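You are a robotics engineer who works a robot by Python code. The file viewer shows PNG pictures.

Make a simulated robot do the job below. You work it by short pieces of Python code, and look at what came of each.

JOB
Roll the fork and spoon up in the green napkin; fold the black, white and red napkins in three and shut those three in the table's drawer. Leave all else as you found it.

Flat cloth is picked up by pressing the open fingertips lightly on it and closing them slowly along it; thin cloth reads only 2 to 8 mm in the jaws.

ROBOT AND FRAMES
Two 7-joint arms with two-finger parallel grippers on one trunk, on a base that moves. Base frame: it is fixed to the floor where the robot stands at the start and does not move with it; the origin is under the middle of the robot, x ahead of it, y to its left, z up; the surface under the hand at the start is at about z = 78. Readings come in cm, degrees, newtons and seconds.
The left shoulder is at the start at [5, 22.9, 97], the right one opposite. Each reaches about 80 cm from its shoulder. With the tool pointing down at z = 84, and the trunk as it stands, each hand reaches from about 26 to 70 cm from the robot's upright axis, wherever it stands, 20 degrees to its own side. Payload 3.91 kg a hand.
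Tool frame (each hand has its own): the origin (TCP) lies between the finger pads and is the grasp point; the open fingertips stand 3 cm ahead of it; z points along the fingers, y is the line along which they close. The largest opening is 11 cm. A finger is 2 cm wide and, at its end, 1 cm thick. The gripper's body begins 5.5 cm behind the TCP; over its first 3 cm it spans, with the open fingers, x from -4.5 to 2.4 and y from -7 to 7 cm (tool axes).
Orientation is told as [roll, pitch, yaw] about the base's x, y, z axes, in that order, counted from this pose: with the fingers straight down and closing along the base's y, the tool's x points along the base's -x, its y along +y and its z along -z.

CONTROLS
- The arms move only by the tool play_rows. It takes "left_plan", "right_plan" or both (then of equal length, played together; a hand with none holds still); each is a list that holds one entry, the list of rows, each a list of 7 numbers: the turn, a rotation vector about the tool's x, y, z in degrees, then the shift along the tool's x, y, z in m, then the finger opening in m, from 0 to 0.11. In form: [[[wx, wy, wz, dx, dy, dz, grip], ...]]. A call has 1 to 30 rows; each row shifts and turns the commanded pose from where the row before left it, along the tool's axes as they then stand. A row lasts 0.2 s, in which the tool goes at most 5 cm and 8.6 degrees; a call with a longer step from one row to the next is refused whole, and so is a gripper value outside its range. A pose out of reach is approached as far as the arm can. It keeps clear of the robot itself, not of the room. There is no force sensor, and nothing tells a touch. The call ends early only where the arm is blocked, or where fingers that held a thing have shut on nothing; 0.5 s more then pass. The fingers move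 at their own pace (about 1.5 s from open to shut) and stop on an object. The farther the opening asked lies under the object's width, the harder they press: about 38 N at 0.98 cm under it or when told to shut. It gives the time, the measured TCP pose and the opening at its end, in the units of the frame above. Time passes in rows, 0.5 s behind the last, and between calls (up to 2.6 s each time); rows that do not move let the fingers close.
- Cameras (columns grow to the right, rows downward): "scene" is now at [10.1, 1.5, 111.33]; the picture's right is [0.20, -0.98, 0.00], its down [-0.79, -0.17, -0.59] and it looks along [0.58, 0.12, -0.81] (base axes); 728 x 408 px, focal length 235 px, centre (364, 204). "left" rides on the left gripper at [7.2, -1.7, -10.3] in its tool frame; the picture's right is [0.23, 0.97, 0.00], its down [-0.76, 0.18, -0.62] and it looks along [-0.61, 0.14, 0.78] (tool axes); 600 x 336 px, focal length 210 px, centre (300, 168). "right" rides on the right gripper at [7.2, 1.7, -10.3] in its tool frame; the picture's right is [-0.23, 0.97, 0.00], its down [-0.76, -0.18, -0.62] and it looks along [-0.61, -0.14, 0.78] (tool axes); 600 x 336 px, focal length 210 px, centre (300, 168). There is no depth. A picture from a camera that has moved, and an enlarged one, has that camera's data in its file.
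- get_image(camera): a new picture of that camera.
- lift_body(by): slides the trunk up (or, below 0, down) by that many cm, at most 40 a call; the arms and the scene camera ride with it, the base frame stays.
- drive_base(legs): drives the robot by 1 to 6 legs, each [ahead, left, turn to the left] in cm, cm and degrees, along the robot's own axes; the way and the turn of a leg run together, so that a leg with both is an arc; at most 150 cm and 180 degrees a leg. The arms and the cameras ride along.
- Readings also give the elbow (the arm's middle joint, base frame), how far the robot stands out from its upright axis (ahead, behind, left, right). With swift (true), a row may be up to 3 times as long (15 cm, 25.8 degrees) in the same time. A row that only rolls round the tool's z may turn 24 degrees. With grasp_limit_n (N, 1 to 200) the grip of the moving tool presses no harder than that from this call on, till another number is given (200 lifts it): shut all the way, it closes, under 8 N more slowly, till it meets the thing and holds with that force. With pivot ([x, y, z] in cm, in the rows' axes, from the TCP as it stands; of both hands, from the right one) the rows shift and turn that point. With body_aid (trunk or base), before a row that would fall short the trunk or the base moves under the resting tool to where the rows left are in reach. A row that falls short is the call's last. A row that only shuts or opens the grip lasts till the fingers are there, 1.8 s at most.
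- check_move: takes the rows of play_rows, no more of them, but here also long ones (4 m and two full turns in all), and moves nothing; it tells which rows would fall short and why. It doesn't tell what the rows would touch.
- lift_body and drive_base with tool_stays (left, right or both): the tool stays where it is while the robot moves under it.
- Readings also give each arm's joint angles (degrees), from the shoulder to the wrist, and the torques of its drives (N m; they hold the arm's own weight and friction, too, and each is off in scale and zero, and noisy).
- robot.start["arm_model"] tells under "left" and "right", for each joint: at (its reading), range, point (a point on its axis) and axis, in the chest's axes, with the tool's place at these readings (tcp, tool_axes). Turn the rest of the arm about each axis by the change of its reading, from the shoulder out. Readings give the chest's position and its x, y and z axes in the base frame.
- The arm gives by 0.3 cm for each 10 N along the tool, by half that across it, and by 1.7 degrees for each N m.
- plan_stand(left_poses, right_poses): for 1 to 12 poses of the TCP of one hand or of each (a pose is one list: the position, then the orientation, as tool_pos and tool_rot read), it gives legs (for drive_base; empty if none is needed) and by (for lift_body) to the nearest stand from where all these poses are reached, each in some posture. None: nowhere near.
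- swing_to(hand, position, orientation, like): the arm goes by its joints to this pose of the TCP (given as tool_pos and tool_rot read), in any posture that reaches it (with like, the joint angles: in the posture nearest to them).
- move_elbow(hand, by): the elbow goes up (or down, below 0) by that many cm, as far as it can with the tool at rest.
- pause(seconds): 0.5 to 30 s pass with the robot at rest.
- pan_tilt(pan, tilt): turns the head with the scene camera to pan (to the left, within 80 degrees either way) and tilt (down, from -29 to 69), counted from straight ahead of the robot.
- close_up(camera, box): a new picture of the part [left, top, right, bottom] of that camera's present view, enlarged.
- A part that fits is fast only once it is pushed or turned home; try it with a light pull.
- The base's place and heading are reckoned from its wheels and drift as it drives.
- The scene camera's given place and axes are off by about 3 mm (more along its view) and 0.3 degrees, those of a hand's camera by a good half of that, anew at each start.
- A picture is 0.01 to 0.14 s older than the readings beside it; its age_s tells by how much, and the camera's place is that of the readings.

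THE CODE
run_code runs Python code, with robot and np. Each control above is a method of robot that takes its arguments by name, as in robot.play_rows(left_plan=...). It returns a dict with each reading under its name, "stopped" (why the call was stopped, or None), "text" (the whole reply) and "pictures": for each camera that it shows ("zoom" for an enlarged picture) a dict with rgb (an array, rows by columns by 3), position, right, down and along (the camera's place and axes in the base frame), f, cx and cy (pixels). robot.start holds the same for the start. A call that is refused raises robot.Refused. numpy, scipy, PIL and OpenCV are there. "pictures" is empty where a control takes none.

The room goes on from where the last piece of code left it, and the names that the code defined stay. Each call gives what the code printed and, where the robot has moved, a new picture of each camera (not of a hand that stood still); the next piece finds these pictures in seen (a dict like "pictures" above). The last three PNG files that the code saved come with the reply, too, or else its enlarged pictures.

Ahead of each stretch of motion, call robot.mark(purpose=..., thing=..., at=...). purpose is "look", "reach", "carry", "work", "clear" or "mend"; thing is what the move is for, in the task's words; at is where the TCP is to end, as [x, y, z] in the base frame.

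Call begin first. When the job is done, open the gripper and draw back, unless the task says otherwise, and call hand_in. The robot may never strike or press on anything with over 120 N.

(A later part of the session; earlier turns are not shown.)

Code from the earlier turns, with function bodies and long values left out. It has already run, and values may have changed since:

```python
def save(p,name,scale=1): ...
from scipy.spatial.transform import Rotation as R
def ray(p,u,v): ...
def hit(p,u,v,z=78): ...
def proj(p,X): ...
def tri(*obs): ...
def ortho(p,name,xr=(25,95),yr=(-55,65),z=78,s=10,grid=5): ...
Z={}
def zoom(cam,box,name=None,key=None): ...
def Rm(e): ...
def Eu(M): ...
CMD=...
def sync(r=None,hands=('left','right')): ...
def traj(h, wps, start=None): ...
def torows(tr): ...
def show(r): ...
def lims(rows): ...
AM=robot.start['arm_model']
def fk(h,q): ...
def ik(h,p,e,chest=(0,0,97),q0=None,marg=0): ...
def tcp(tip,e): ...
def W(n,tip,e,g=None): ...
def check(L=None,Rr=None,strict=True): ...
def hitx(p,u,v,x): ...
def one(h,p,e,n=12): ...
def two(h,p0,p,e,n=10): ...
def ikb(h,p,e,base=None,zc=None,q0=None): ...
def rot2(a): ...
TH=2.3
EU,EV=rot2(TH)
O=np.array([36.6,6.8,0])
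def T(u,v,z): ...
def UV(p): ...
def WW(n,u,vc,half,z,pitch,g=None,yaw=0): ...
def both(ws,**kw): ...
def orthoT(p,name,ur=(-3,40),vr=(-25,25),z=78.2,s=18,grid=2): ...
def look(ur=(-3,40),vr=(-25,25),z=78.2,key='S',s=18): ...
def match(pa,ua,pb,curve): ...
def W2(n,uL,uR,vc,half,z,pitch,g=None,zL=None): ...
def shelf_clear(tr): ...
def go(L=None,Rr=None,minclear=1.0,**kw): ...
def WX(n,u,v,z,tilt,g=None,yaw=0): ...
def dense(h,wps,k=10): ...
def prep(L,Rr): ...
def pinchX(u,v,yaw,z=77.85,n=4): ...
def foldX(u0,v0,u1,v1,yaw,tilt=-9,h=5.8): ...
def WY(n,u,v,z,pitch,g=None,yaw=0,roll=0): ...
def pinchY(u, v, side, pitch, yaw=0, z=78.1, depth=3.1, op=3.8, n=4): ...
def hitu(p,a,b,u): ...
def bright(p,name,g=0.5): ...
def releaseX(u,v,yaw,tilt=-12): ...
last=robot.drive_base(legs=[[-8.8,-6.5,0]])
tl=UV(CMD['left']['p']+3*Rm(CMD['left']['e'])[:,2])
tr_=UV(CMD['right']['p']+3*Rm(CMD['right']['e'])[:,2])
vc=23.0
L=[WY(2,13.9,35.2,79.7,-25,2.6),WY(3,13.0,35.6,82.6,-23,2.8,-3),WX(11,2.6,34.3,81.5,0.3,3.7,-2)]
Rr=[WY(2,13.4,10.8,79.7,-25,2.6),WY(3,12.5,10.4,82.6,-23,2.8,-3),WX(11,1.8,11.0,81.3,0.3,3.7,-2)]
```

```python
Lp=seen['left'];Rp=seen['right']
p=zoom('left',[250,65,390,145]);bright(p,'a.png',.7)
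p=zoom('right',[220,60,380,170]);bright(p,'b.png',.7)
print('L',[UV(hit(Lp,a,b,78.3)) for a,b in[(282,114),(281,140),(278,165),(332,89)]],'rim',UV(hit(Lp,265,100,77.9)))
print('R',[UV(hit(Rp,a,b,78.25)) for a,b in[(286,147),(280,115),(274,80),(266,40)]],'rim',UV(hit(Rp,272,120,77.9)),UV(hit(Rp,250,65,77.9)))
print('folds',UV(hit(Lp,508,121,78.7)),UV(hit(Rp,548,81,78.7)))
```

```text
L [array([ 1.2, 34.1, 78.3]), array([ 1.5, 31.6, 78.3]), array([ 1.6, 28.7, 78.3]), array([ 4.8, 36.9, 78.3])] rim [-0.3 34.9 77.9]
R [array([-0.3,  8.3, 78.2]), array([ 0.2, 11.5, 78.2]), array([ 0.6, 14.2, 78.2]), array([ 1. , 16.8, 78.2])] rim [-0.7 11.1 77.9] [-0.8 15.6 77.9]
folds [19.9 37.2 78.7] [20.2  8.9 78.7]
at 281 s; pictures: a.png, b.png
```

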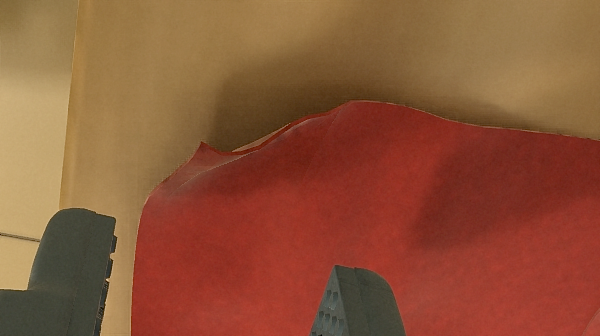

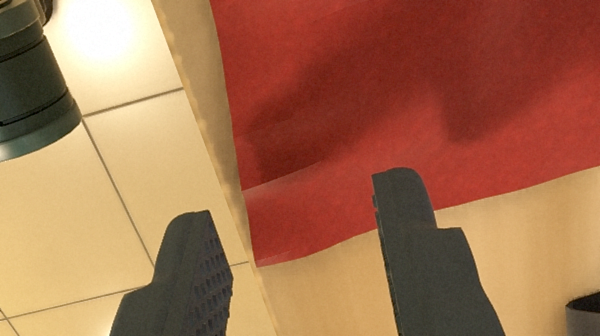

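```python
robot.mark(purpose='reach',thing='red napkin',at=list(T(2.5,11,81.2)))
Rr=[WX(4,2.3,11.0,77.9,0,3.1,-3),(1,None,None,None),WX(7,2.5,11.0,77.9,0,0,-3),(1,None,None,None)]
go(pinchX(1.35,34.2,-1),Rr,grasp_limit_n=30)
p=zoom('left',[200,50,560,250]);bright(p,'a.png',.8);p=zoom('right',[220,0,600,212]);bright(p,'b.png',.8)
```

```text
t 284.5 stopped None
  left [38.15, 40.98, 81.28] [0.5, -0.1, -88.7] w 0.2 | cmd [38.08 41.09 80.85] [  0.    0.  -88.7] | q [96.7, 30.5, -115.8, 106.3, 89.0, -66.7, -16.6]
  right [38.63, 17.91, 81.3] [0.3, 0.0, -90.6] w 0.12 | cmd [38.66 17.89 80.9 ] [  0.    0.  -90.7] | q [73.1, 36.8, -87.2, 108.3, -105.4, 87.2, -15.1]
at 285 s; pictures: scene, right, left, a.png, b.png
```

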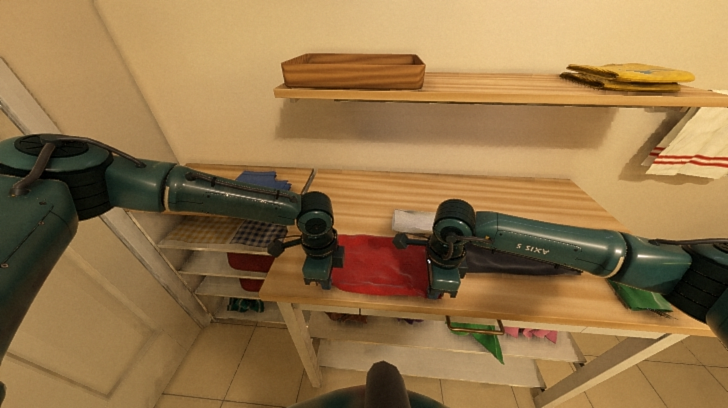

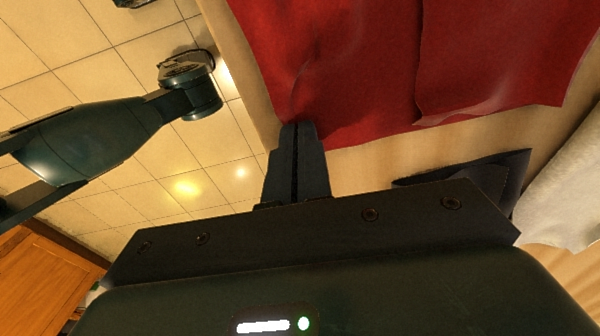

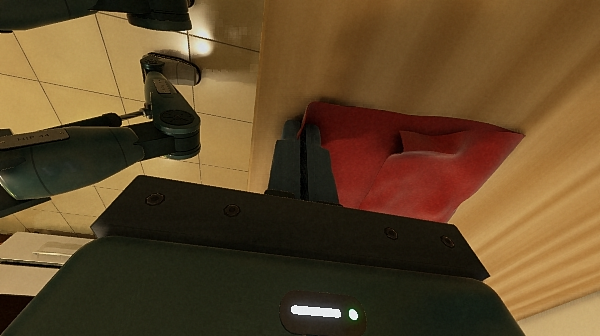

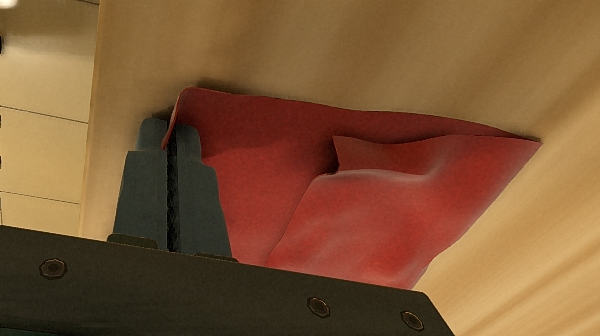

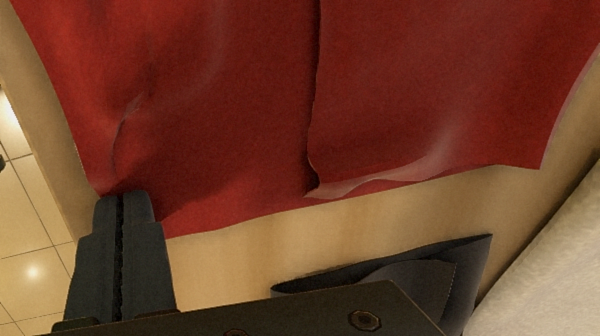

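```python
print(CMD)
pl=robot.get_image(camera='left')['pictures']['left']
pr=robot.get_image(camera='right')['pictures']['right']
ps=robot.get_image(camera='scene')['pictures']['scene']
from PIL import Image
Image.fromarray(pl['rgb']).resize((1200,672),Image.LANCZOS).save('l.png')
Image.fromarray(pr['rgb']).resize((1200,672),Image.LANCZOS).save('r.png')
Image.fromarray(ps['rgb']).resize((1456,816),Image.LANCZOS).save('s.png')
print(UV(hit(pl,524,134,78.7)),UV(hit(pr,561,106,78.7)))
```

```text
{'left': {'p': array([38.07519672, 41.08682392, 80.85      ]), 'e': array([  0. ,   0. , -88.7]), 'g': 0.0}, 'right': {'p': array([38.65653627, 17.89146783, 80.9       ]), 'e': array([  0. ,   0. , -90.7]), 'g': 0.0}}
[18.5 37.7 78.7] [19.2  8.5 78.7]
at 285 s; pictures: l.png, r.png, s.png
```

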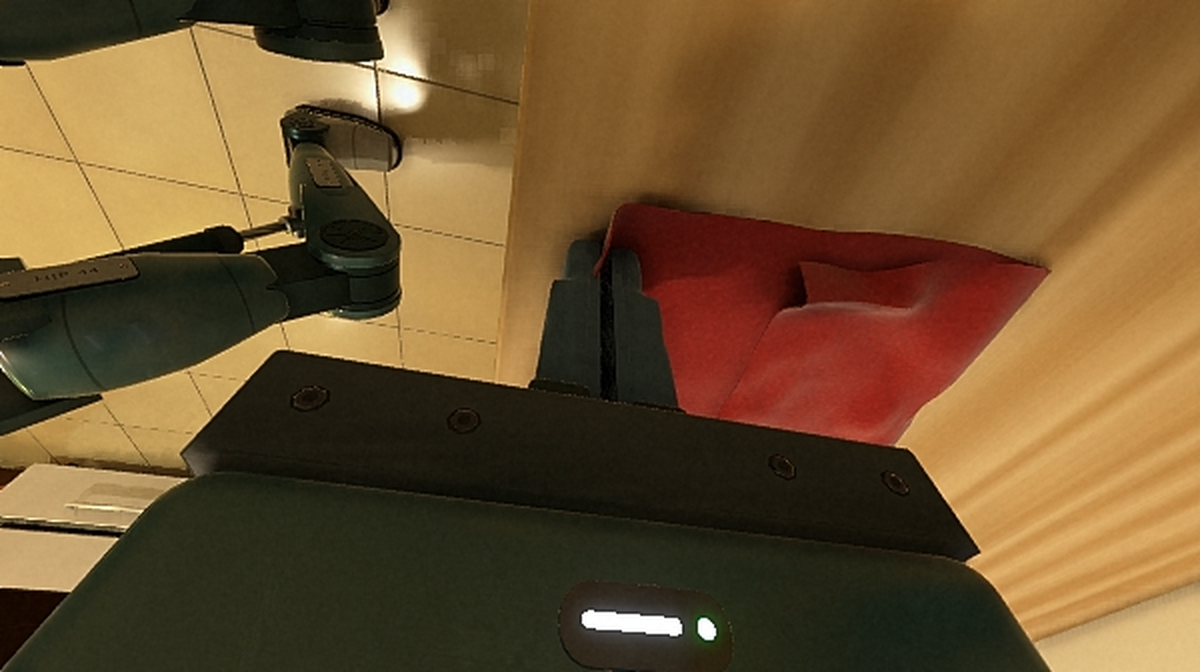

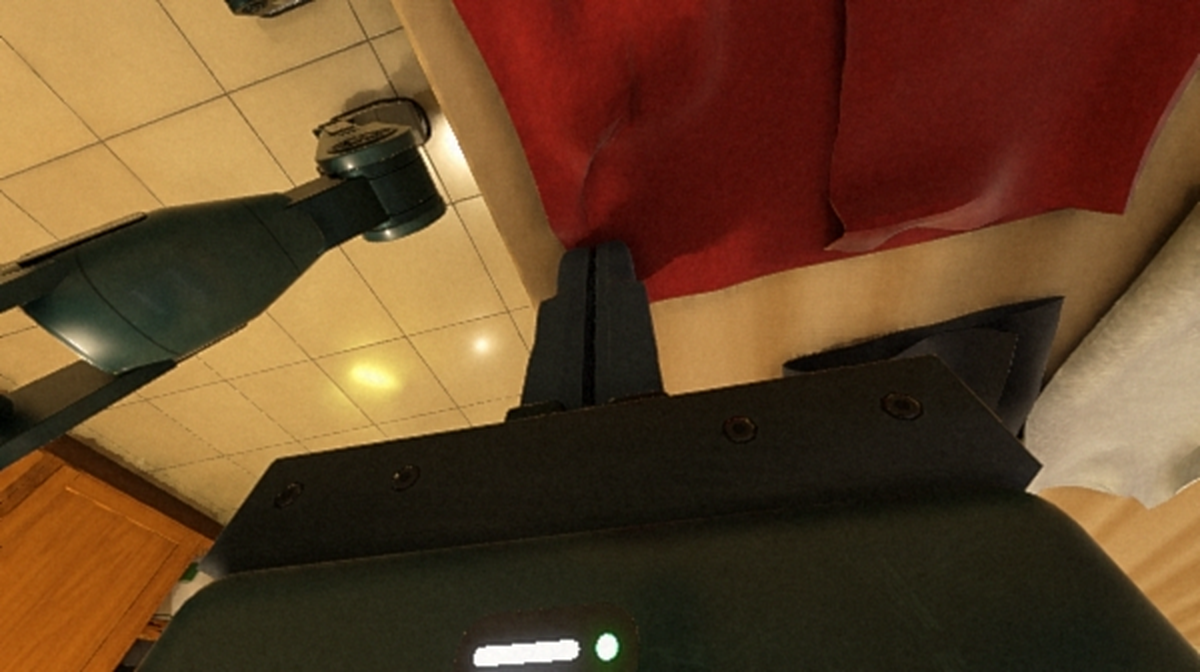

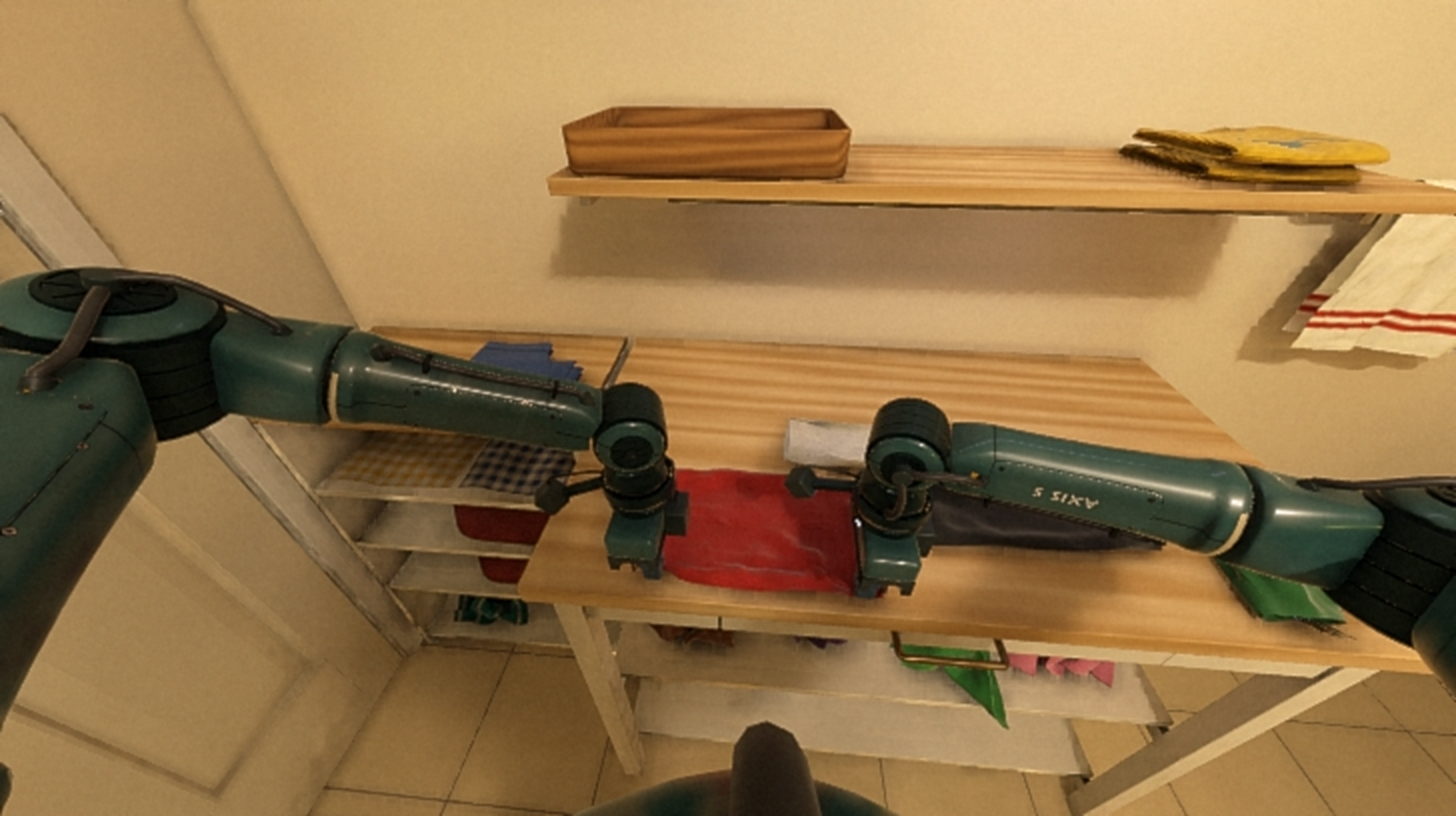

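```python
print(UV(hit(pl,400,132,78.8)),UV(hit(pl,380,165,78.8)),UV(hit(pl,360,205,78.8)))
print(UV(hit(pr,413,124,78.8)),UV(hit(pr,418,60,78.8)),UV(hit(pr,422,5,78.8)))
print('far mid',UV(hit(pl,455,210,78.7)),UV(hit(pr,590,30,78.7)))
print('near', UV(hit(pr,230,2,78.3)),UV(hit(pr,255,60,78.3)),UV(hit(pr,275,115,78.3)))
orthoT(ps,'b.png',(-3,26),(0,44),78.5,s=20)
```

```text
[ 9.8 36.  78.8] [ 9.7 33.  78.8] [10.  28.3 78.8]
[10.1  9.9 78.8] [10.2 14.  78.8] [10.2 16.5 78.8]
far mid [19.2 29.4 78.7] [18.8 12.9 78.7]
near [ 1.2 19.2 78.3] [ 1.3 16.4 78.3] [ 1.3 12.9 78.3]
at 285 s; pictures: b.png
```

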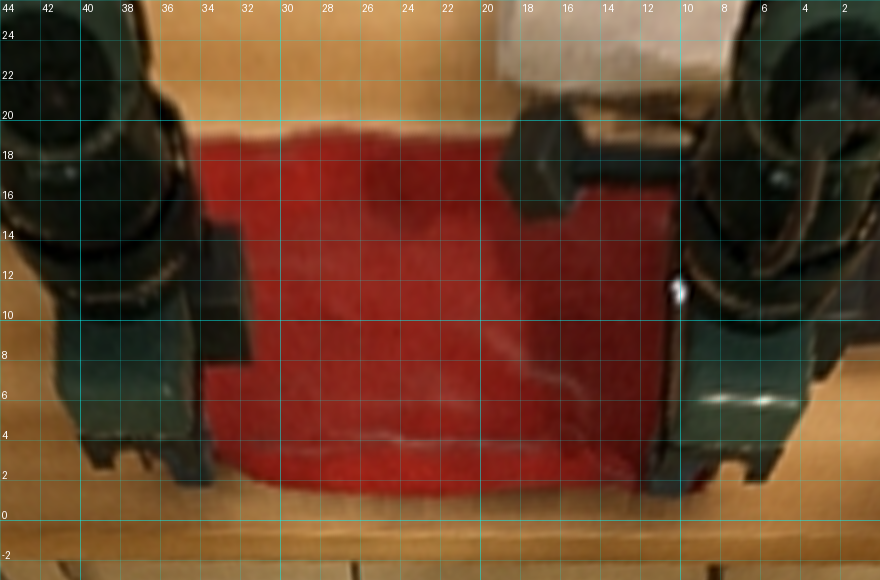

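```python
u1L,u1R=15.1,15.2
robot.mark(purpose='work',thing='red napkin',at=list(T(u1L,34.2,83)))
go(foldX(2.85,34.2,u1L,34.2,0,-12), foldX(2.5,11.0,u1R,11.0,0,-12))
p=look(ur=(-5,34),vr=(-1,47))
```

```text
t 288.3 stopped None
  left [50.94, 41.58, 82.89] [-12.1, -0.3, -87.7] w 0.2 | cmd [50.94 41.6  82.93] [-12.    0.  -87.7] | q [90.3, 14.0, -109.2, 56.8, 109.1, -83.4, -50.9]
  right [51.96, 18.42, 82.91] [-11.8, 0.0, -87.7] w 0.12 | cmd [51.97 18.43 82.93] [-12.    0.  -87.7] | q [78.4, 17.6, -84.1, 58.8, -92.9, 95.1, -48.6]
at 288 s; pictures: scene, right, left, a.png, b.png
```

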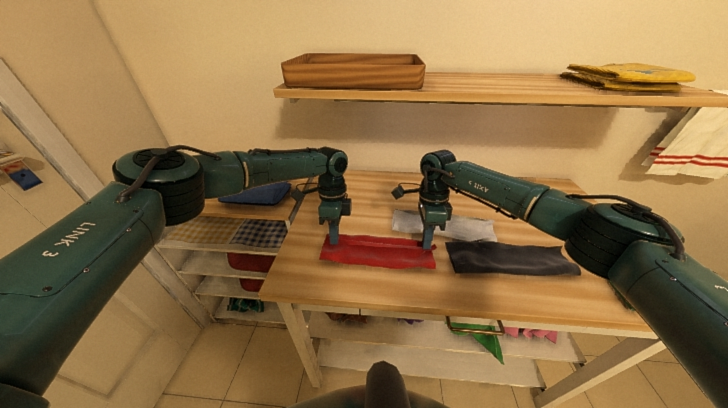

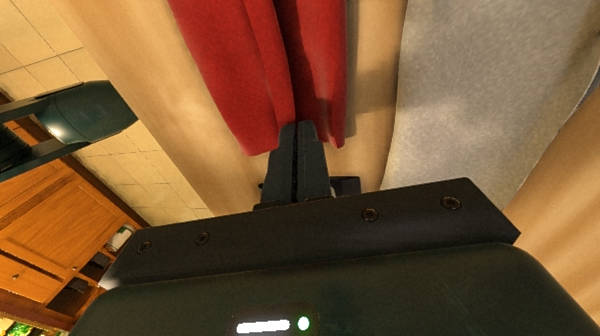

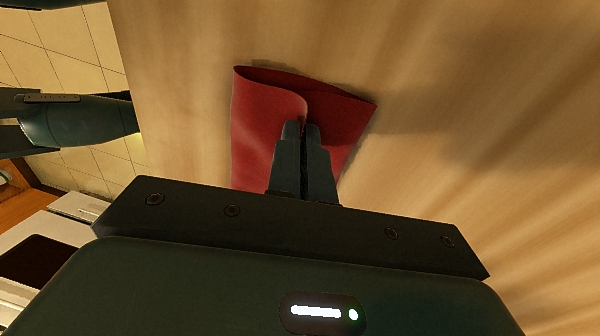

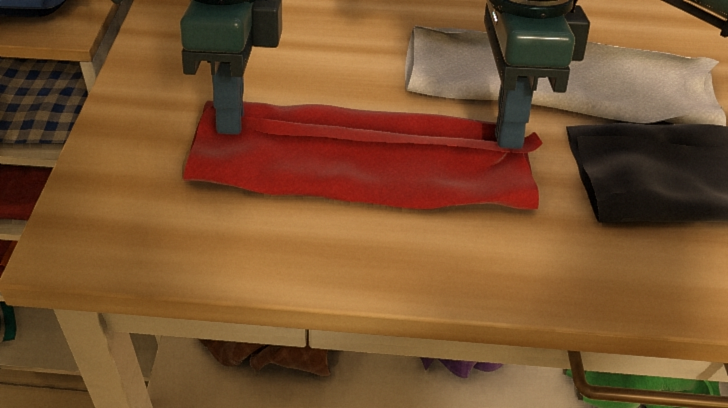

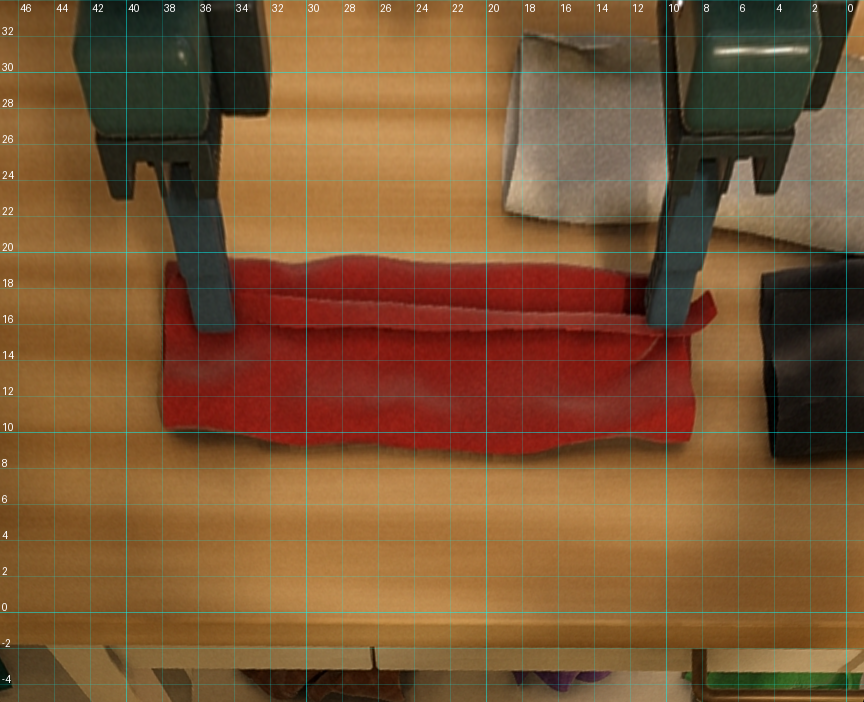

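```python
p1=zoom('right',[160,0,440,200],'r.png','R'); p2=zoom('left',[190,40,420,210],'l.png','L')
bright(p1,'r.png',1.0) if False else None
print(UV(hit(seen['left'],234,68,78.7)),UV(hit(seen['left'],377,104,78.7)),UV(hit(seen['right'],250,155,78.7)))
```

```text
[ 9.5 36.9 78.7] [19.6 37.4 78.7] [ 9.5  8.6 78.7]
at 288 s; pictures: r.png, l.png
```

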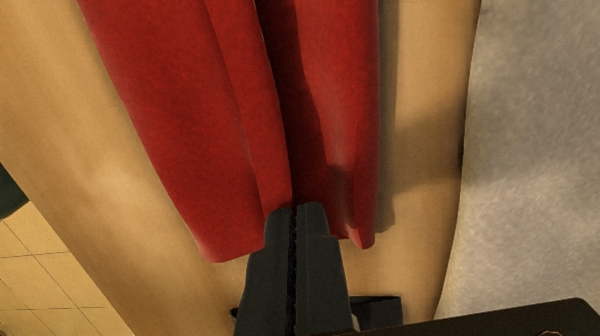

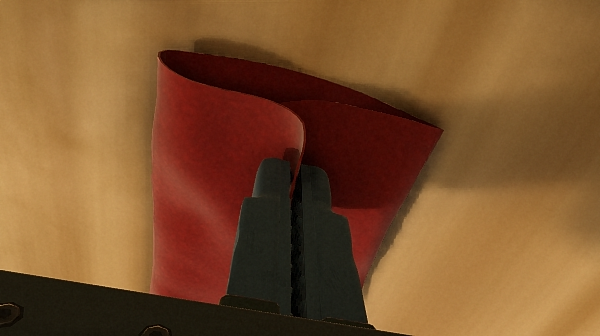

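```python
robot.mark(purpose='clear',thing='red napkin',at=list(T(16.6,34.2,89)))
rl=releaseX(u1L,34.2,0); rr=releaseX(u1R,11.0,0)
go(rl[:2],rr[:2])
p=look(ur=(-5,34),vr=(-1,47))
```

```text
t 289.4 stopped None
  left [52.01, 41.64, 82.91] [-8.9, 0.0, -87.8] w 2.64 | cmd [51.98 41.65 82.86] [ -9.    0.  -87.7] | q [90.5, 13.9, -109.2, 56.6, 107.1, -81.3, -50.6]
  right [53.05, 18.5, 82.89] [-9.0, 0.2, -87.7] w 2.61 | cmd [53.01 18.47 82.86] [ -9.    0.  -87.7] | q [78.7, 17.3, -84.3, 58.1, -94.4, 93.0, -49.1]
at 290 s; pictures: scene, right, left, a.png, b.png
```

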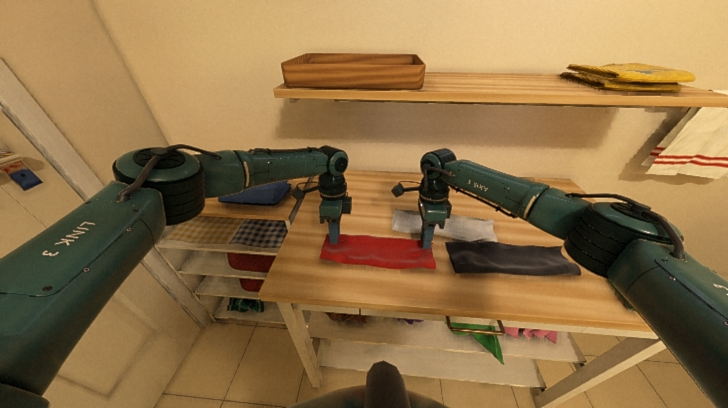

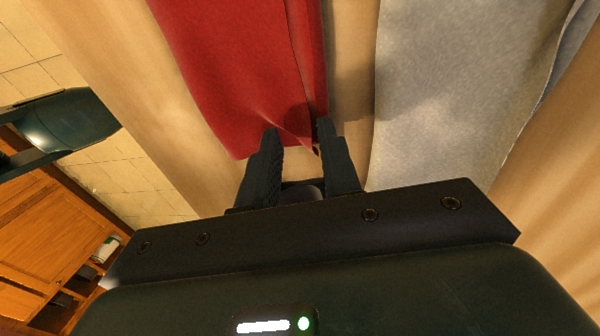

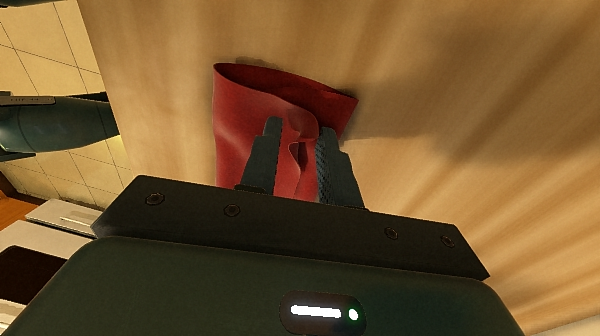

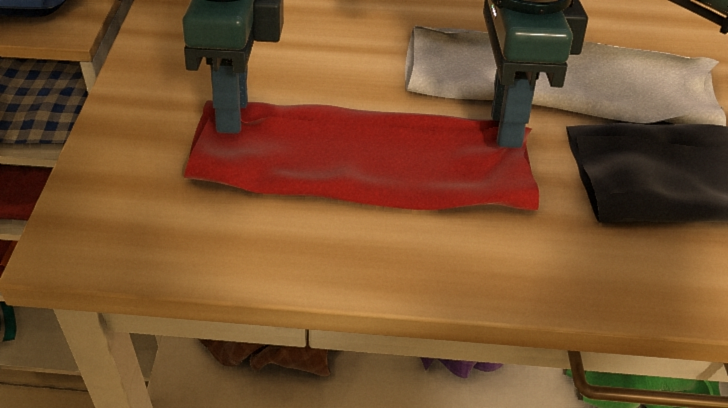

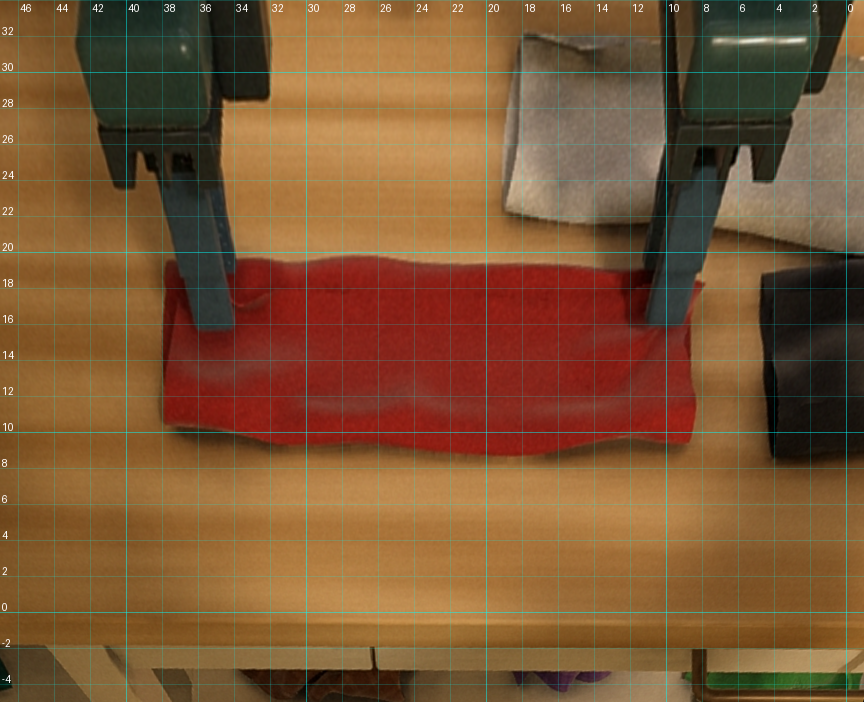

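```python
rl=[WX(4,u1L+3.9,34.3,80.1,-3,2.8,0),WX(5,u1L+2.0,34.6,86,8,3.4,14)]
rr=[WX(4,u1R+3.0,11.0,80.6,-3,2.8,0),WX(5,u1R-1.5,10.0,86,14,3.2,0)]
go(rl,rr)
p=look(ur=(-5,34),vr=(-1,47))
```

```text
t 291.9 stopped None
  left [51.88, 41.93, 88.92] [8.1, -0.1, -73.7] w 3.33 | cmd [51.9  41.94 88.97] [  8.    0.  -73.7] | q [101.9, 22.0, -112.1, 79.1, 96.8, -72.1, -21.1]
  right [49.21, 17.3, 88.96] [14.2, 0.1, -87.8] w 3.22 | cmd [49.16 17.31 88.91] [ 14.    0.  -87.7] | q [82.9, 34.7, -84.5, 97.4, -108.2, 85.6, -26.8]
at 292 s; pictures: scene, right, left, a.png, b.png
```

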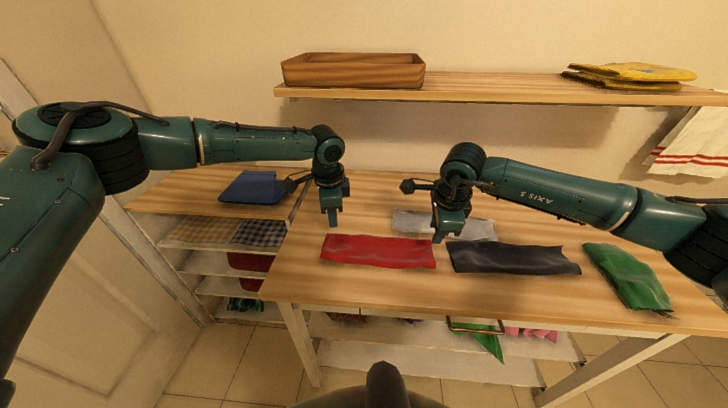

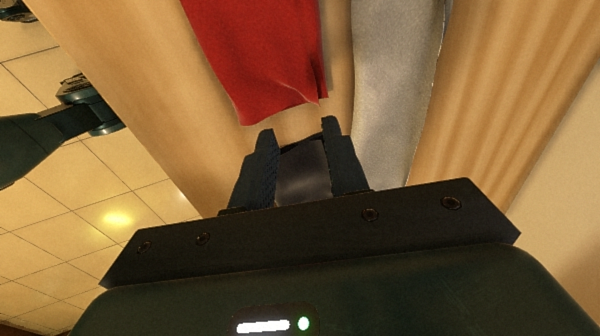

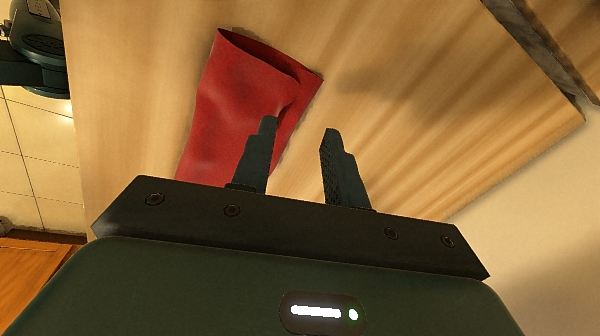

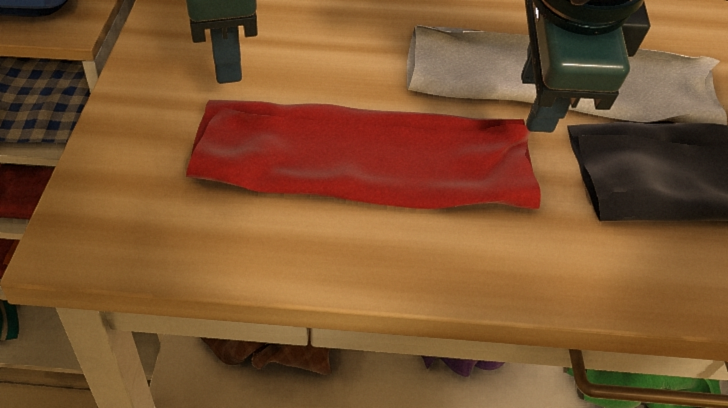

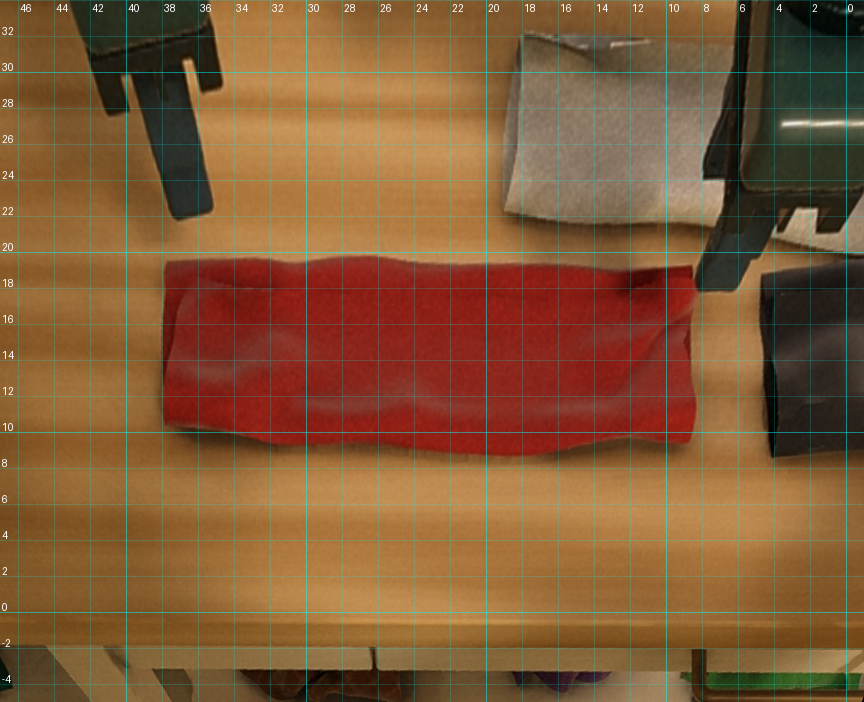

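```python
p=zoom('scene',[430,300,530,356],'a.png','H')
print(p['position'],p['f'])
print({k:v for k,v in last.items() if k not in('pictures','text')})
print(robot.start['arm_model']['right'])
```

```text
[  8.39  29.2  126.12] 1709.4
{'stopped': None, 't': 291.9, 'left_tool_pos': [51.88, 41.93, 88.92], 'left_tool_rot': [8.1, -0.1, -73.7], 'left_gripper_width': 3.33, 'left_joint angles': [101.9, 22.0, -112.1, 79.1, 96.8, -72.1, -21.1], 'left_joint torques': [10.21, 0.7, 5.2, -1.5, -0.4, 0.17, 0.17], 'left_elbow': [29.21, 62.4, 114.92], 'right_tool_pos': [49.21, 17.3, 88.96], 'right_tool_rot': [14.2, 0.1, -87.8], 'right_gripper_width': 3.22, 'right_joint angles': [82.9, 34.7, -84.5, 97.4, -108.2, 85.6, -26.8], 'right_joint torques': [13.83, -0.19, 7.58, -1.65, -0.12, 0.07, 0.12], 'right_elbow': [30.12, -9.31, 106.51], "left joints allow a turn about the tool's z of": [150.0, -200.0], "right joints allow a turn about the tool's z of": [220.0, -140.0], 'trunk travel left (down, up)': [-31.6, 18.7], 'robot x, y, heading': [-3.34, 28.16, 2.7], 'stands out': [61.0, 30.0, 40.0, 45.0], 'chest position': [-3.12, 28.04, 109.56], 'chest axes': [[0.9989, 0.0477, -0.0003], [-0.0477, 0.9989, 0.0], [0.0003, 0.0, 1.0]], 'head pan, tilt': [4.0, 38.0]}
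{'at': [99.1, 37.36, -88.1, 88.39, -82.73, 97.24, -128.67], 'range': [[-66.0, 170.0], [-23.0, 147.0], [-147.0, 147.0], [2.0, 144.0], [-164.0, 164.0], [-115.0, 115.0], [-172.0, 172.0]], 'point': [[5.0, -16.46, 0.0], [5.0, -22.9, 0.0], [12.3, -28.54, 1.17], [30.52, -40.12, 4.15], [37.96, -33.92, 5.67], [50.52, -18.07, 8.36], [50.52, -18.04, 2.86]], 'axis': [[0.0, -1.0, 0.0], [0.1581, 0.0, -0.9874], [0.7848, -0.6069, 0.1257], [-0.1779, -0.0264, 0.9837], [0.6155, 0.777, 0.1322], [-0.7841, 0.6206, 0.0034], [0.0012, 0.007, -1.0]], 'slides': [False, False, False, False, False, False, False], 'tcp': [50.54, -17.94, -10.64], 'tool_axes': [[-1.0, -0.0053, -0.0012], [-0.0054, 1.0, 0.007], [0.0012, 0.007, -1.0]]}
at 292 s; pictures: a.png
```

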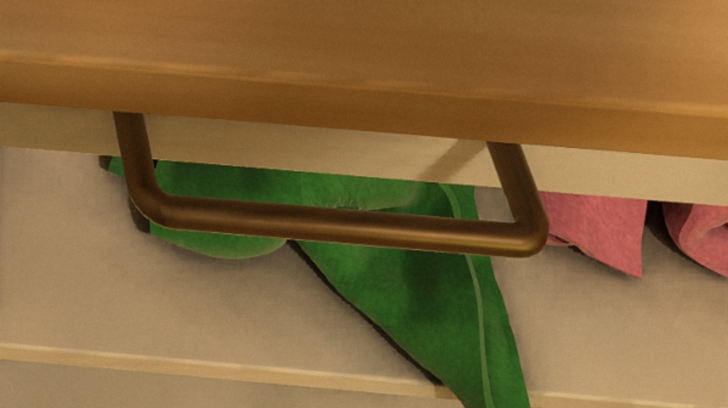

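```python
H=Z['H']
for z in (69,70,71): print(z,UV(hit(H,150,208,z)),UV(hit(H,532,238,z)))
print(Z.keys())
s0=robot.start['pictures']['scene']
for z in (69,70,71,72):
    print(z,proj(s0,np.array([hit(H,150,208,z),hit(H,532,238,z)])).round(1).tolist())
im=Image.fromarray(s0['rgb']).crop((340,200,460,290)).resize((1080,810),Image.BICUBIC); im.save('s.png')
for tilt,uu in [(70,-2),(70,-10),(70,-16),(70,-23),(50,-16),(50,-23),(30,-23),(10,-23),(85,-23)]:
    for yaw in (0,):
        print(tilt,uu,ikb('right',T(uu,0,70.4),[tilt,0,TH-90+yaw]))
```

```text
69 [-0.3  5.2 69. ] [-0.3 -6.8 69. ]
70 [-0.8  5.5 70. ] [-0.8 -6.3 70. ]
71 [-1.3  5.8 71. ] [-1.3 -5.7 71. ]
dict_keys(['spoonS', 'forkS', 'forkR', 'spoonL', 'greenL', 'whiteS', 'greenS', 'blackS', 'redS', 'whiteS1', 'f1', 'f2', 'r1', 'r2', 'r2n', 'r3', 'n3', 'r4', 'r4n', 'handleR', 'l5', 'r6', 'r7', 'r7R', 'drS', 'shelf', 'lowS', 'wR', 'wL', 'wS', 'S', 'B', 'bR', 'bL', 'kL', 'kR', 'kS', 'R', 'L', 'H'])
69 [[341.1, 216.4], [396.8, 224.3]]
70 [[338.8, 215.5], [394.5, 223.4]]
71 [[336.3, 214.5], [392.2, 222.4]]
72 [[333.7, 213.5], [389.8, 221.4]]
70 -2 (array([  79.,   18., -147.,  117., -164.,  103.,   58.]), 8.13, array([ 34., -31., 102.]))
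70 -10 (array([  72.,   16., -147.,  125., -164.,  115.,   63.]), 8.79, array([ 33., -30.,  99.]))
70 -16 (array([  69.,   17., -147.,  130., -164.,  115.,   63.]), 9.97, array([ 32., -31.,  97.]))
70 -23 (array([  63.,   18., -147.,  134., -164.,  115.,   64.]), 12.07, array([ 31., -31.,  95.]))
50 -16 (array([  71.,   21., -147.,  136., -164.,  110.,   57.]), 6.91, array([ 32., -33.,  98.]))
50 -23 (array([  62.,   20., -147.,  139., -164.,  115.,   60.]), 7.98, array([ 30., -32.,  94.]))
30 -23 (array([ -63.,  -23.,   11.,  144., -164.,   52., -122.]), 0.22, array([-20., -11.,  95.]))
10 -23 (array([  28.,   71.,  -95.,  144., -164.,   74.,   -3.]), 0.88, array([ 11., -51.,  99.]))
85 -23 (array([  63.,   17., -147.,  131., -164.,  115.,   67.]), 15.55, array([ 31., -31.,  95.]))
at 292 s; pictures: s.png
```

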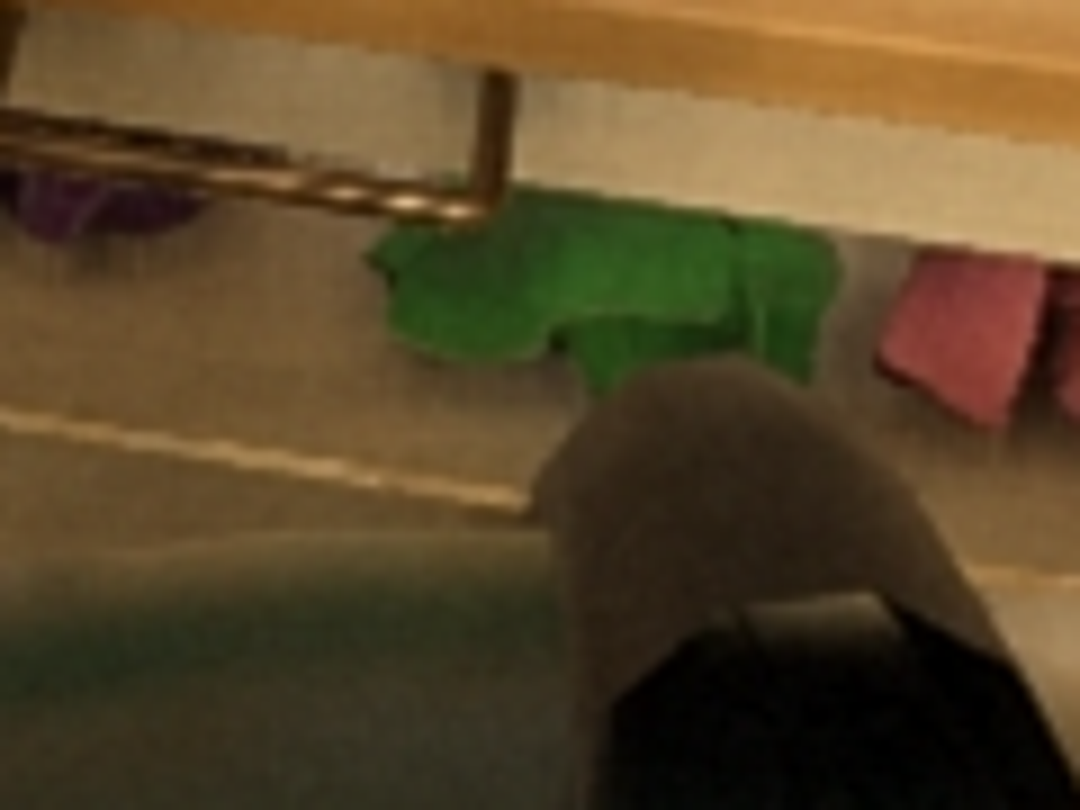

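```python
rng=np.random.default_rng(0)
def allik(h,p,e,base=None,zc=None,N=25):
    rg=np.array(AM[h]['range'],float); out=[]
    for i in range(N):
        q0=rg[:,0]+(rg[:,1]-rg[:,0])*rng.uniform(.1,.9,7)
        q,err,el=ikb(h,p,e,base,zc,q0)
        if err<0.3: out.append((float(np.minimum(q-rg[:,0],rg[:,1]-q).min()),q.astype(int).tolist(),el.astype(int).tolist()))
    out.sort(key=lambda x:-x[0]); return out
for tilt,uu in [(70,-2),(70,-12),(70,-23),(50,-23),(85,-23)]:
    print(tilt,uu)
    for o in allik('right',T(uu,0,70.4),[tilt,0,TH-90])[:5]: print('   ',o)
```

```text
70 -2
    (28.0, [-33, 10, -6, 116, -31, -16, 129], [-10, -28, 83])
    (28.0, [-7, 51, -53, 116, 124, 54, 11], [4, -46, 89])
    (27.0, [48, 54, -120, 116, 136, 80, 34], [19, -47, 96])
    (27.0, [49, 53, -120, 116, 136, 80, 34], [19, -47, 96])
    (27.0, [-32, 16, -10, 116, 137, 19, -36], [-9, -31, 83])
70 -12
    (22.0, [-13, 58, -66, 122, 110, 68, 21], [2, -48, 92])
    (22.0, [5, 60, -87, 122, 114, 77, 25], [7, -49, 92])
    (22.0, [-4, 59, -76, 122, 112, 72, 23], [4, -49, 92])
    (22.0, [-36, 46, -37, 122, 104, 50, 14], [-7, -45, 91])
    (22.0, [37, 55, -124, 122, -57, -92, -147], [15, -47, 94])
70 -23
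    (23.0, [-3, 59, -100, 121, 100, 91, 29], [4, -49, 92])
    (23.0, [-14, 60, -87, 121, 97, 85, 28], [1, -49, 93])
    (23.0, [-28, 58, -71, 121, 93, 78, 27], [-3, -48, 93])
    (21.0, [0, 59, -103, 121, -79, -92, -151], [5, -48, 92])
    (20.0, [-21, 59, -79, 121, -85, -81, -152], [-1, -49, 93])
50 -23
    (9.0, [8, 65, -107, 135, -57, -84, -158], [7, -50, 95])
    (9.0, [31, 59, -133, 135, -52, -95, -151], [13, -49, 94])
    (9.0, [11, 65, -110, 135, -56, -85, -157], [7, -50, 95])
    (9.0, [16, 64, -115, 135, 124, 87, 24], [8, -50, 95])
    (9.0, [5, 65, -103, 135, -57, -83, -159], [6, -50, 95])
85 -23
    (23.0, [-14, 54, -87, 110, 84, 92, 34], [0, -47, 90])
    (22.0, [-44, 46, -49, 110, 69, 72, 39], [-10, -44, 92])
    (19.0, [-9, 54, -94, 110, 86, 96, 34], [2, -47, 90])
    (18.0, [-7, 54, -96, 110, 87, 97, 34], [2, -47, 90])
    (17.0, [-5, 54, -98, 110, 87, 98, 34], [3, -47, 90])
at 292 s; pictures: none, as the robot has not moved
```

```python
def HR(tilt,psi):
    M=Rm([tilt,0,TH-90])@R.from_euler('y',psi,degrees=True).as_matrix(); return M
for psi in (0,30): print(psi,HR(60,psi)[:,2].round(2),Eu(HR(60,psi)))
def HW(n,u,v,z,tilt,psi,g=None,back=1.3):
    M=HR(tilt,psi); return (n,T(u,v,z)-back*M[:,2],list(Eu(M)),g)
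def chk(L=None,Rr=None):
    trs,rows,n=prep(L,Rr)
    k=int(np.ceil(n/30)); idx=sorted(set(list(range(0,n,k))+[n]))
    r=robot.check_move(**{h+'_plan':[torows(t[idx])] for h,t in trs.items()})
    return r['text'],n,k
for tilt in (55,65):
    for psi in (0,20,35,50):
        ws=[HW(6,-4,3,84,35,psi*.6),HW(5,-0.85,-0.4,70.05,tilt,psi,back=8),HW(4,-0.85,-0.4,70.05,tilt,psi),HW(12,-21.85,-0.4,70.05,tilt,psi)]
        t,n,k=chk(None,ws); print(tilt,psi,n,k,t[:330].replace('\n',' '))
```

```text
0 [ 0.87  0.03 -0.5 ] [ 60.    0.  -87.7]
30 [ 0.73  0.53 -0.43] [ 63.43494882  14.47751219 -61.13494882]
55 0 27 1 right hand would fall short: row 5, 6, 7, 8, 9, 10, 11, 23, 24, 25, 26, 27 (row 5: joint 4 at its end (1 is at the shoulder); short by 0.6 cm and 1.0 degrees; no clear posture reaches the last pose from here; it does with the base 7.1 cm ahead and 7.1 to the left; it does with the tool turned by [11.0, 22.0, 17.0] degrees about 
55 20 27 1 right hand would fall short: row 5, 6, 7, 8, 9, 10, 23, 24, 25, 26, 27 (row 5: joint 4 at its end (1 is at the shoulder); short by 0.9 cm and 1.0 degrees; another posture of the arm reaches the last pose; with body_aid the robot looks for a place from which the rows are in reach)
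55 35 27 1 right hand would fall short: row 5, 6, 9 (row 5: joint 4 at its end (1 is at the shoulder); short by 0.4 cm and 1.0 degrees; another posture of the arm reaches the last pose; with body_aid the robot looks for a place from which the rows are in reach)
55 50 27 1 every row is in reach
65 0 27 1 right hand would fall short: row 5, 6, 7, 8, 9, 10, 11, 23, 24, 25, 26, 27 (row 5: joint 4 at its end (1 is at the shoulder); short by 0.3 cm and 0.0 degrees; no clear posture reaches the last pose from here; it does with the base 7.1 cm ahead and 7.1 to the left; it does with the tool turned by [8.0, 22.0, 19.0] degrees about t
65 20 28 1 right hand would fall short: row 6, 7, 8, 9, 10, 11, 23, 24, 25, 26, 27, 28 (row 6: joint 4 at its end (1 is at the shoulder); short by 2.2 cm and 4.0 degrees; another posture of the arm reaches the last pose; with body_aid the robot looks for a place from which the rows are in reach)
65 35 28 1 right hand would fall short: row 6, 7 (row 6: joint 4 at its end (1 is at the shoulder); short by 1.6 cm and 4.0 degrees; another posture of the arm reaches the last pose; with body_aid the robot looks for a place from which the rows are in reach)
65 50 28 1 every row is in reach
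at 292 s; pictures: scene
```

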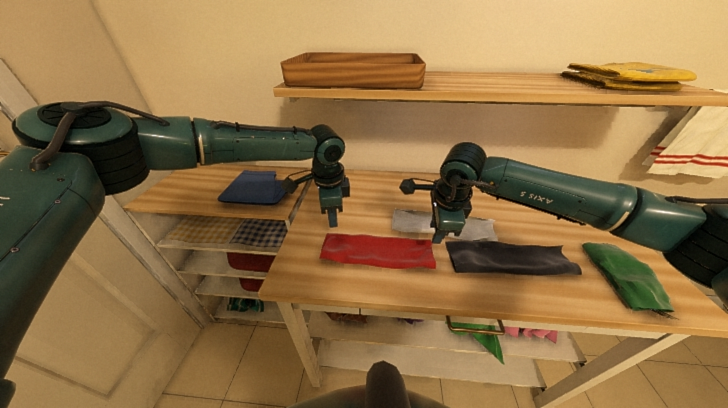

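```python
def boxpts(x,y,z,n=7):
    g=np.stack(np.meshgrid(np.linspace(*x,n),np.linspace(*y,2*n+1),np.linspace(*z,n),indexing='ij'),-1).reshape(-1,3); return g
def handpts(h,g):
    s=1 if h=='right' else -1
    P=[boxpts((-4.5,2.4),(-7,7),(-8.5,-5.5)),boxpts((-5.5,3.5),(-5.5,5.5),(-14,-8.5)),boxpts((-4,4),(-4,4),(-24,-14)),boxpts((5.2,9.2),(s*1.7-2.2,s*1.7+2.2),(-12.5,-8.5),3)]
    for k in(-1,1):
        P.append(boxpts((-1,1),(k*g/2,k*(g/2+1)),(1,3),3)); P.append(boxpts((-1.2,1.2),(k*g/2,k*(g/2+2.0)),(-5.5,1),3))
    return np.vstack(P)
def boxdist(Q,lo,hi):
    d=np.maximum(np.array(lo)-Q,Q-np.array(hi)); return (np.linalg.norm(np.maximum(d,0),axis=1)+np.minimum(d.max(1),0)).min()
def clear(h,tr,boxes):
    out=[]
    for t in tr:
        Pw=handpts(h,t[6])@Rm(t[3:6]).T+t[:3]-O
        Q=np.stack([Pw@EU,Pw@EV,Pw[:,2]],1)
        out.append([boxdist(Q,*b) for b in boxes])
    return np.array(out).round(1)
TOP=((-0.5,-49,75.2),(56,49,78.1)); FACE=((2.8,-45,66),(5,45,75.2))
for tilt in (70,80):
    for psi in (28,35,42):
        ws=[HW(6,-4,0,80,42,psi*.9),HW(5,-0.85,-0.4,70.05,tilt,psi,back=7.5),HW(4,-0.85,-0.4,70.05,tilt,psi),HW(12,-21.85,-0.4,70.05,tilt,psi)]
        t,n,k=chk(None,ws); trs,_,_=prep(None,ws); c=clear('right',trs['right'],[TOP,FACE])
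        print(tilt,psi,n,k,c.min(0),c.argmin(0),t[:200].replace('\n',' '))
```

```text
70 28 28 1 [1.4 0.9] [ 7 16] every row is in reach
70 35 28 1 [0.8 0.9] [16 16] every row is in reach
70 42 28 1 [-0.1  0.9] [16 16] every row is in reach
80 28 28 1 [1.4 1.3] [ 7 16] every row is in reach
80 35 28 1 [1.3 1.3] [ 7 16] every row is in reach
80 42 29 1 [1.  1.3] [ 8 17] every row is in reach
at 292 s; pictures: scene
```

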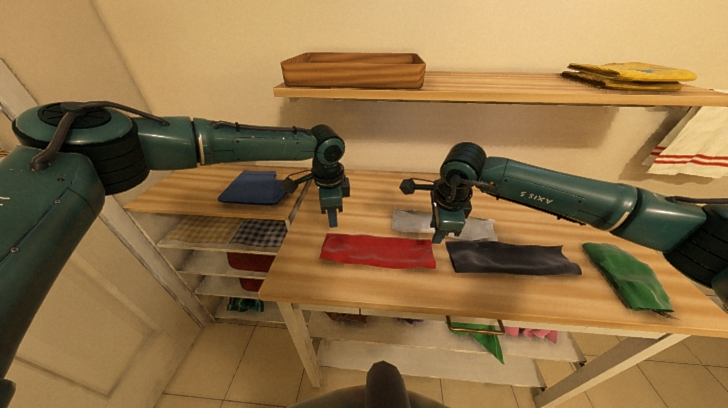

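```python
TI,PS=78,28
ws=[HW(6,-6.5,0,81,42,PS*.9,3.6),HW(6,-0.85,-0.4,70.05,TI,PS,3.6,back=7.0)]
full=ws+[HW(4,-0.85,-0.4,70.05,TI,PS),HW(12,-22.85,-0.4,70.05,TI,PS)]
t,n,k=chk(None,full); trs,_,_=prep(None,full); c=clear('right',trs['right'],[TOP,FACE]); print(t[:200],c.T)
wl=[WY(12,13.2,36.6,84.0,-8,4.3,0,0)]
if 'every row' in t and c.min()>0.9:
    robot.mark(purpose='reach',thing="table's drawer",at=list(full[2][1]))
    go(wl,ws)
    zoom('right',[170,30,430,200],'r.png','R')
```

```text
right hand would fall short: row 5, 6, 8 (row 5: joint 4 at its end (1 is at the shoulder); short by 1.2 cm and 2.0 degrees; another posture of the arm reaches the last pose; with body_aid the robot l [[ 7.3  6.3  5.3  4.2  4.1  4.6  4.5  3.8  3.   2.6  2.7  2.8  3.1  3.2
   2.7  1.7  1.4  1.3  1.4  1.4  1.6  2.1  3.1  4.   5.5  7.6 10.  12.9
  16.3 20. ]
 [11.9  9.5  8.2  7.7  8.4  8.7  8.8  8.2  7.3  6.6  6.1  6.1  6.1  5.9
   4.7  3.   1.6  1.1  1.3  1.7  2.4  3.4  4.6  6.2  8.1 10.3 12.9 15.9
  19.3 23.1]]
at 292 s; pictures: scene
```

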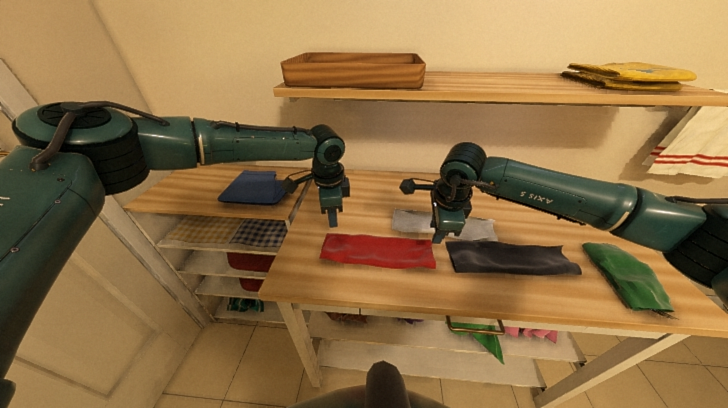

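```python
for (uu,vv,zz,tt) in [(-5.5,-3,81,55),(-5.5,-5,81,55),(-5,-3,80.5,62),(-5,-6,80.5,50)]:
    ws=[HW(7,uu,vv,zz,tt,PS,3.6),HW(5,-0.85,-0.4,70.05,TI,PS,3.6,back=7.0)]
    full=ws+[HW(4,-0.85,-0.4,70.05,TI,PS),HW(12,-22.85,-0.4,70.05,TI,PS)]
    t,n,k=chk(None,full); trs,_,_=prep(None,full); c=clear('right',trs['right'],[TOP,FACE]); print(uu,vv,zz,tt,t[:120],c[:14,0])
```

```text
-5.5 -3 81 55 right hand would fall short: row 7, 8, 9, 10, 11, 12, 13, 14, 15, 16, 23, 24, 25, 26, 27, 28, 29 (row 7: joint 3, 5 at i [7.3 6.6 5.8 4.8 3.7 3.7 4.1 4.3 3.5 2.6 2.4 2.6 3.  3.3]
-5.5 -5 81 55 right hand would fall short: row 8, 9, 10, 11, 12, 13, 14, 15, 16, 25, 26, 27, 28, 29 (row 8: joint 3, 5 at its end (1 i [7.3 6.6 5.8 4.9 3.8 3.6 4.1 4.4 3.6 2.7 2.4 2.6 3.  3.3]
-5 -3 80.5 62 every row is in reach [7.3 6.5 5.7 4.8 3.7 2.7 2.9 3.3 3.4 2.5 2.2 2.5 2.9 3.3]
-5 -6 80.5 50 right hand would fall short: row 9, 10, 11, 12, 13, 14, 15, 16, 26, 27, 28, 29 (row 9: joint 3, 5 at its end (1 is at th [7.3 6.6 5.7 4.7 3.6 3.1 3.4 3.5 2.8 2.1 2.1 2.5 3.  3.3]
at 292 s; pictures: scene
```

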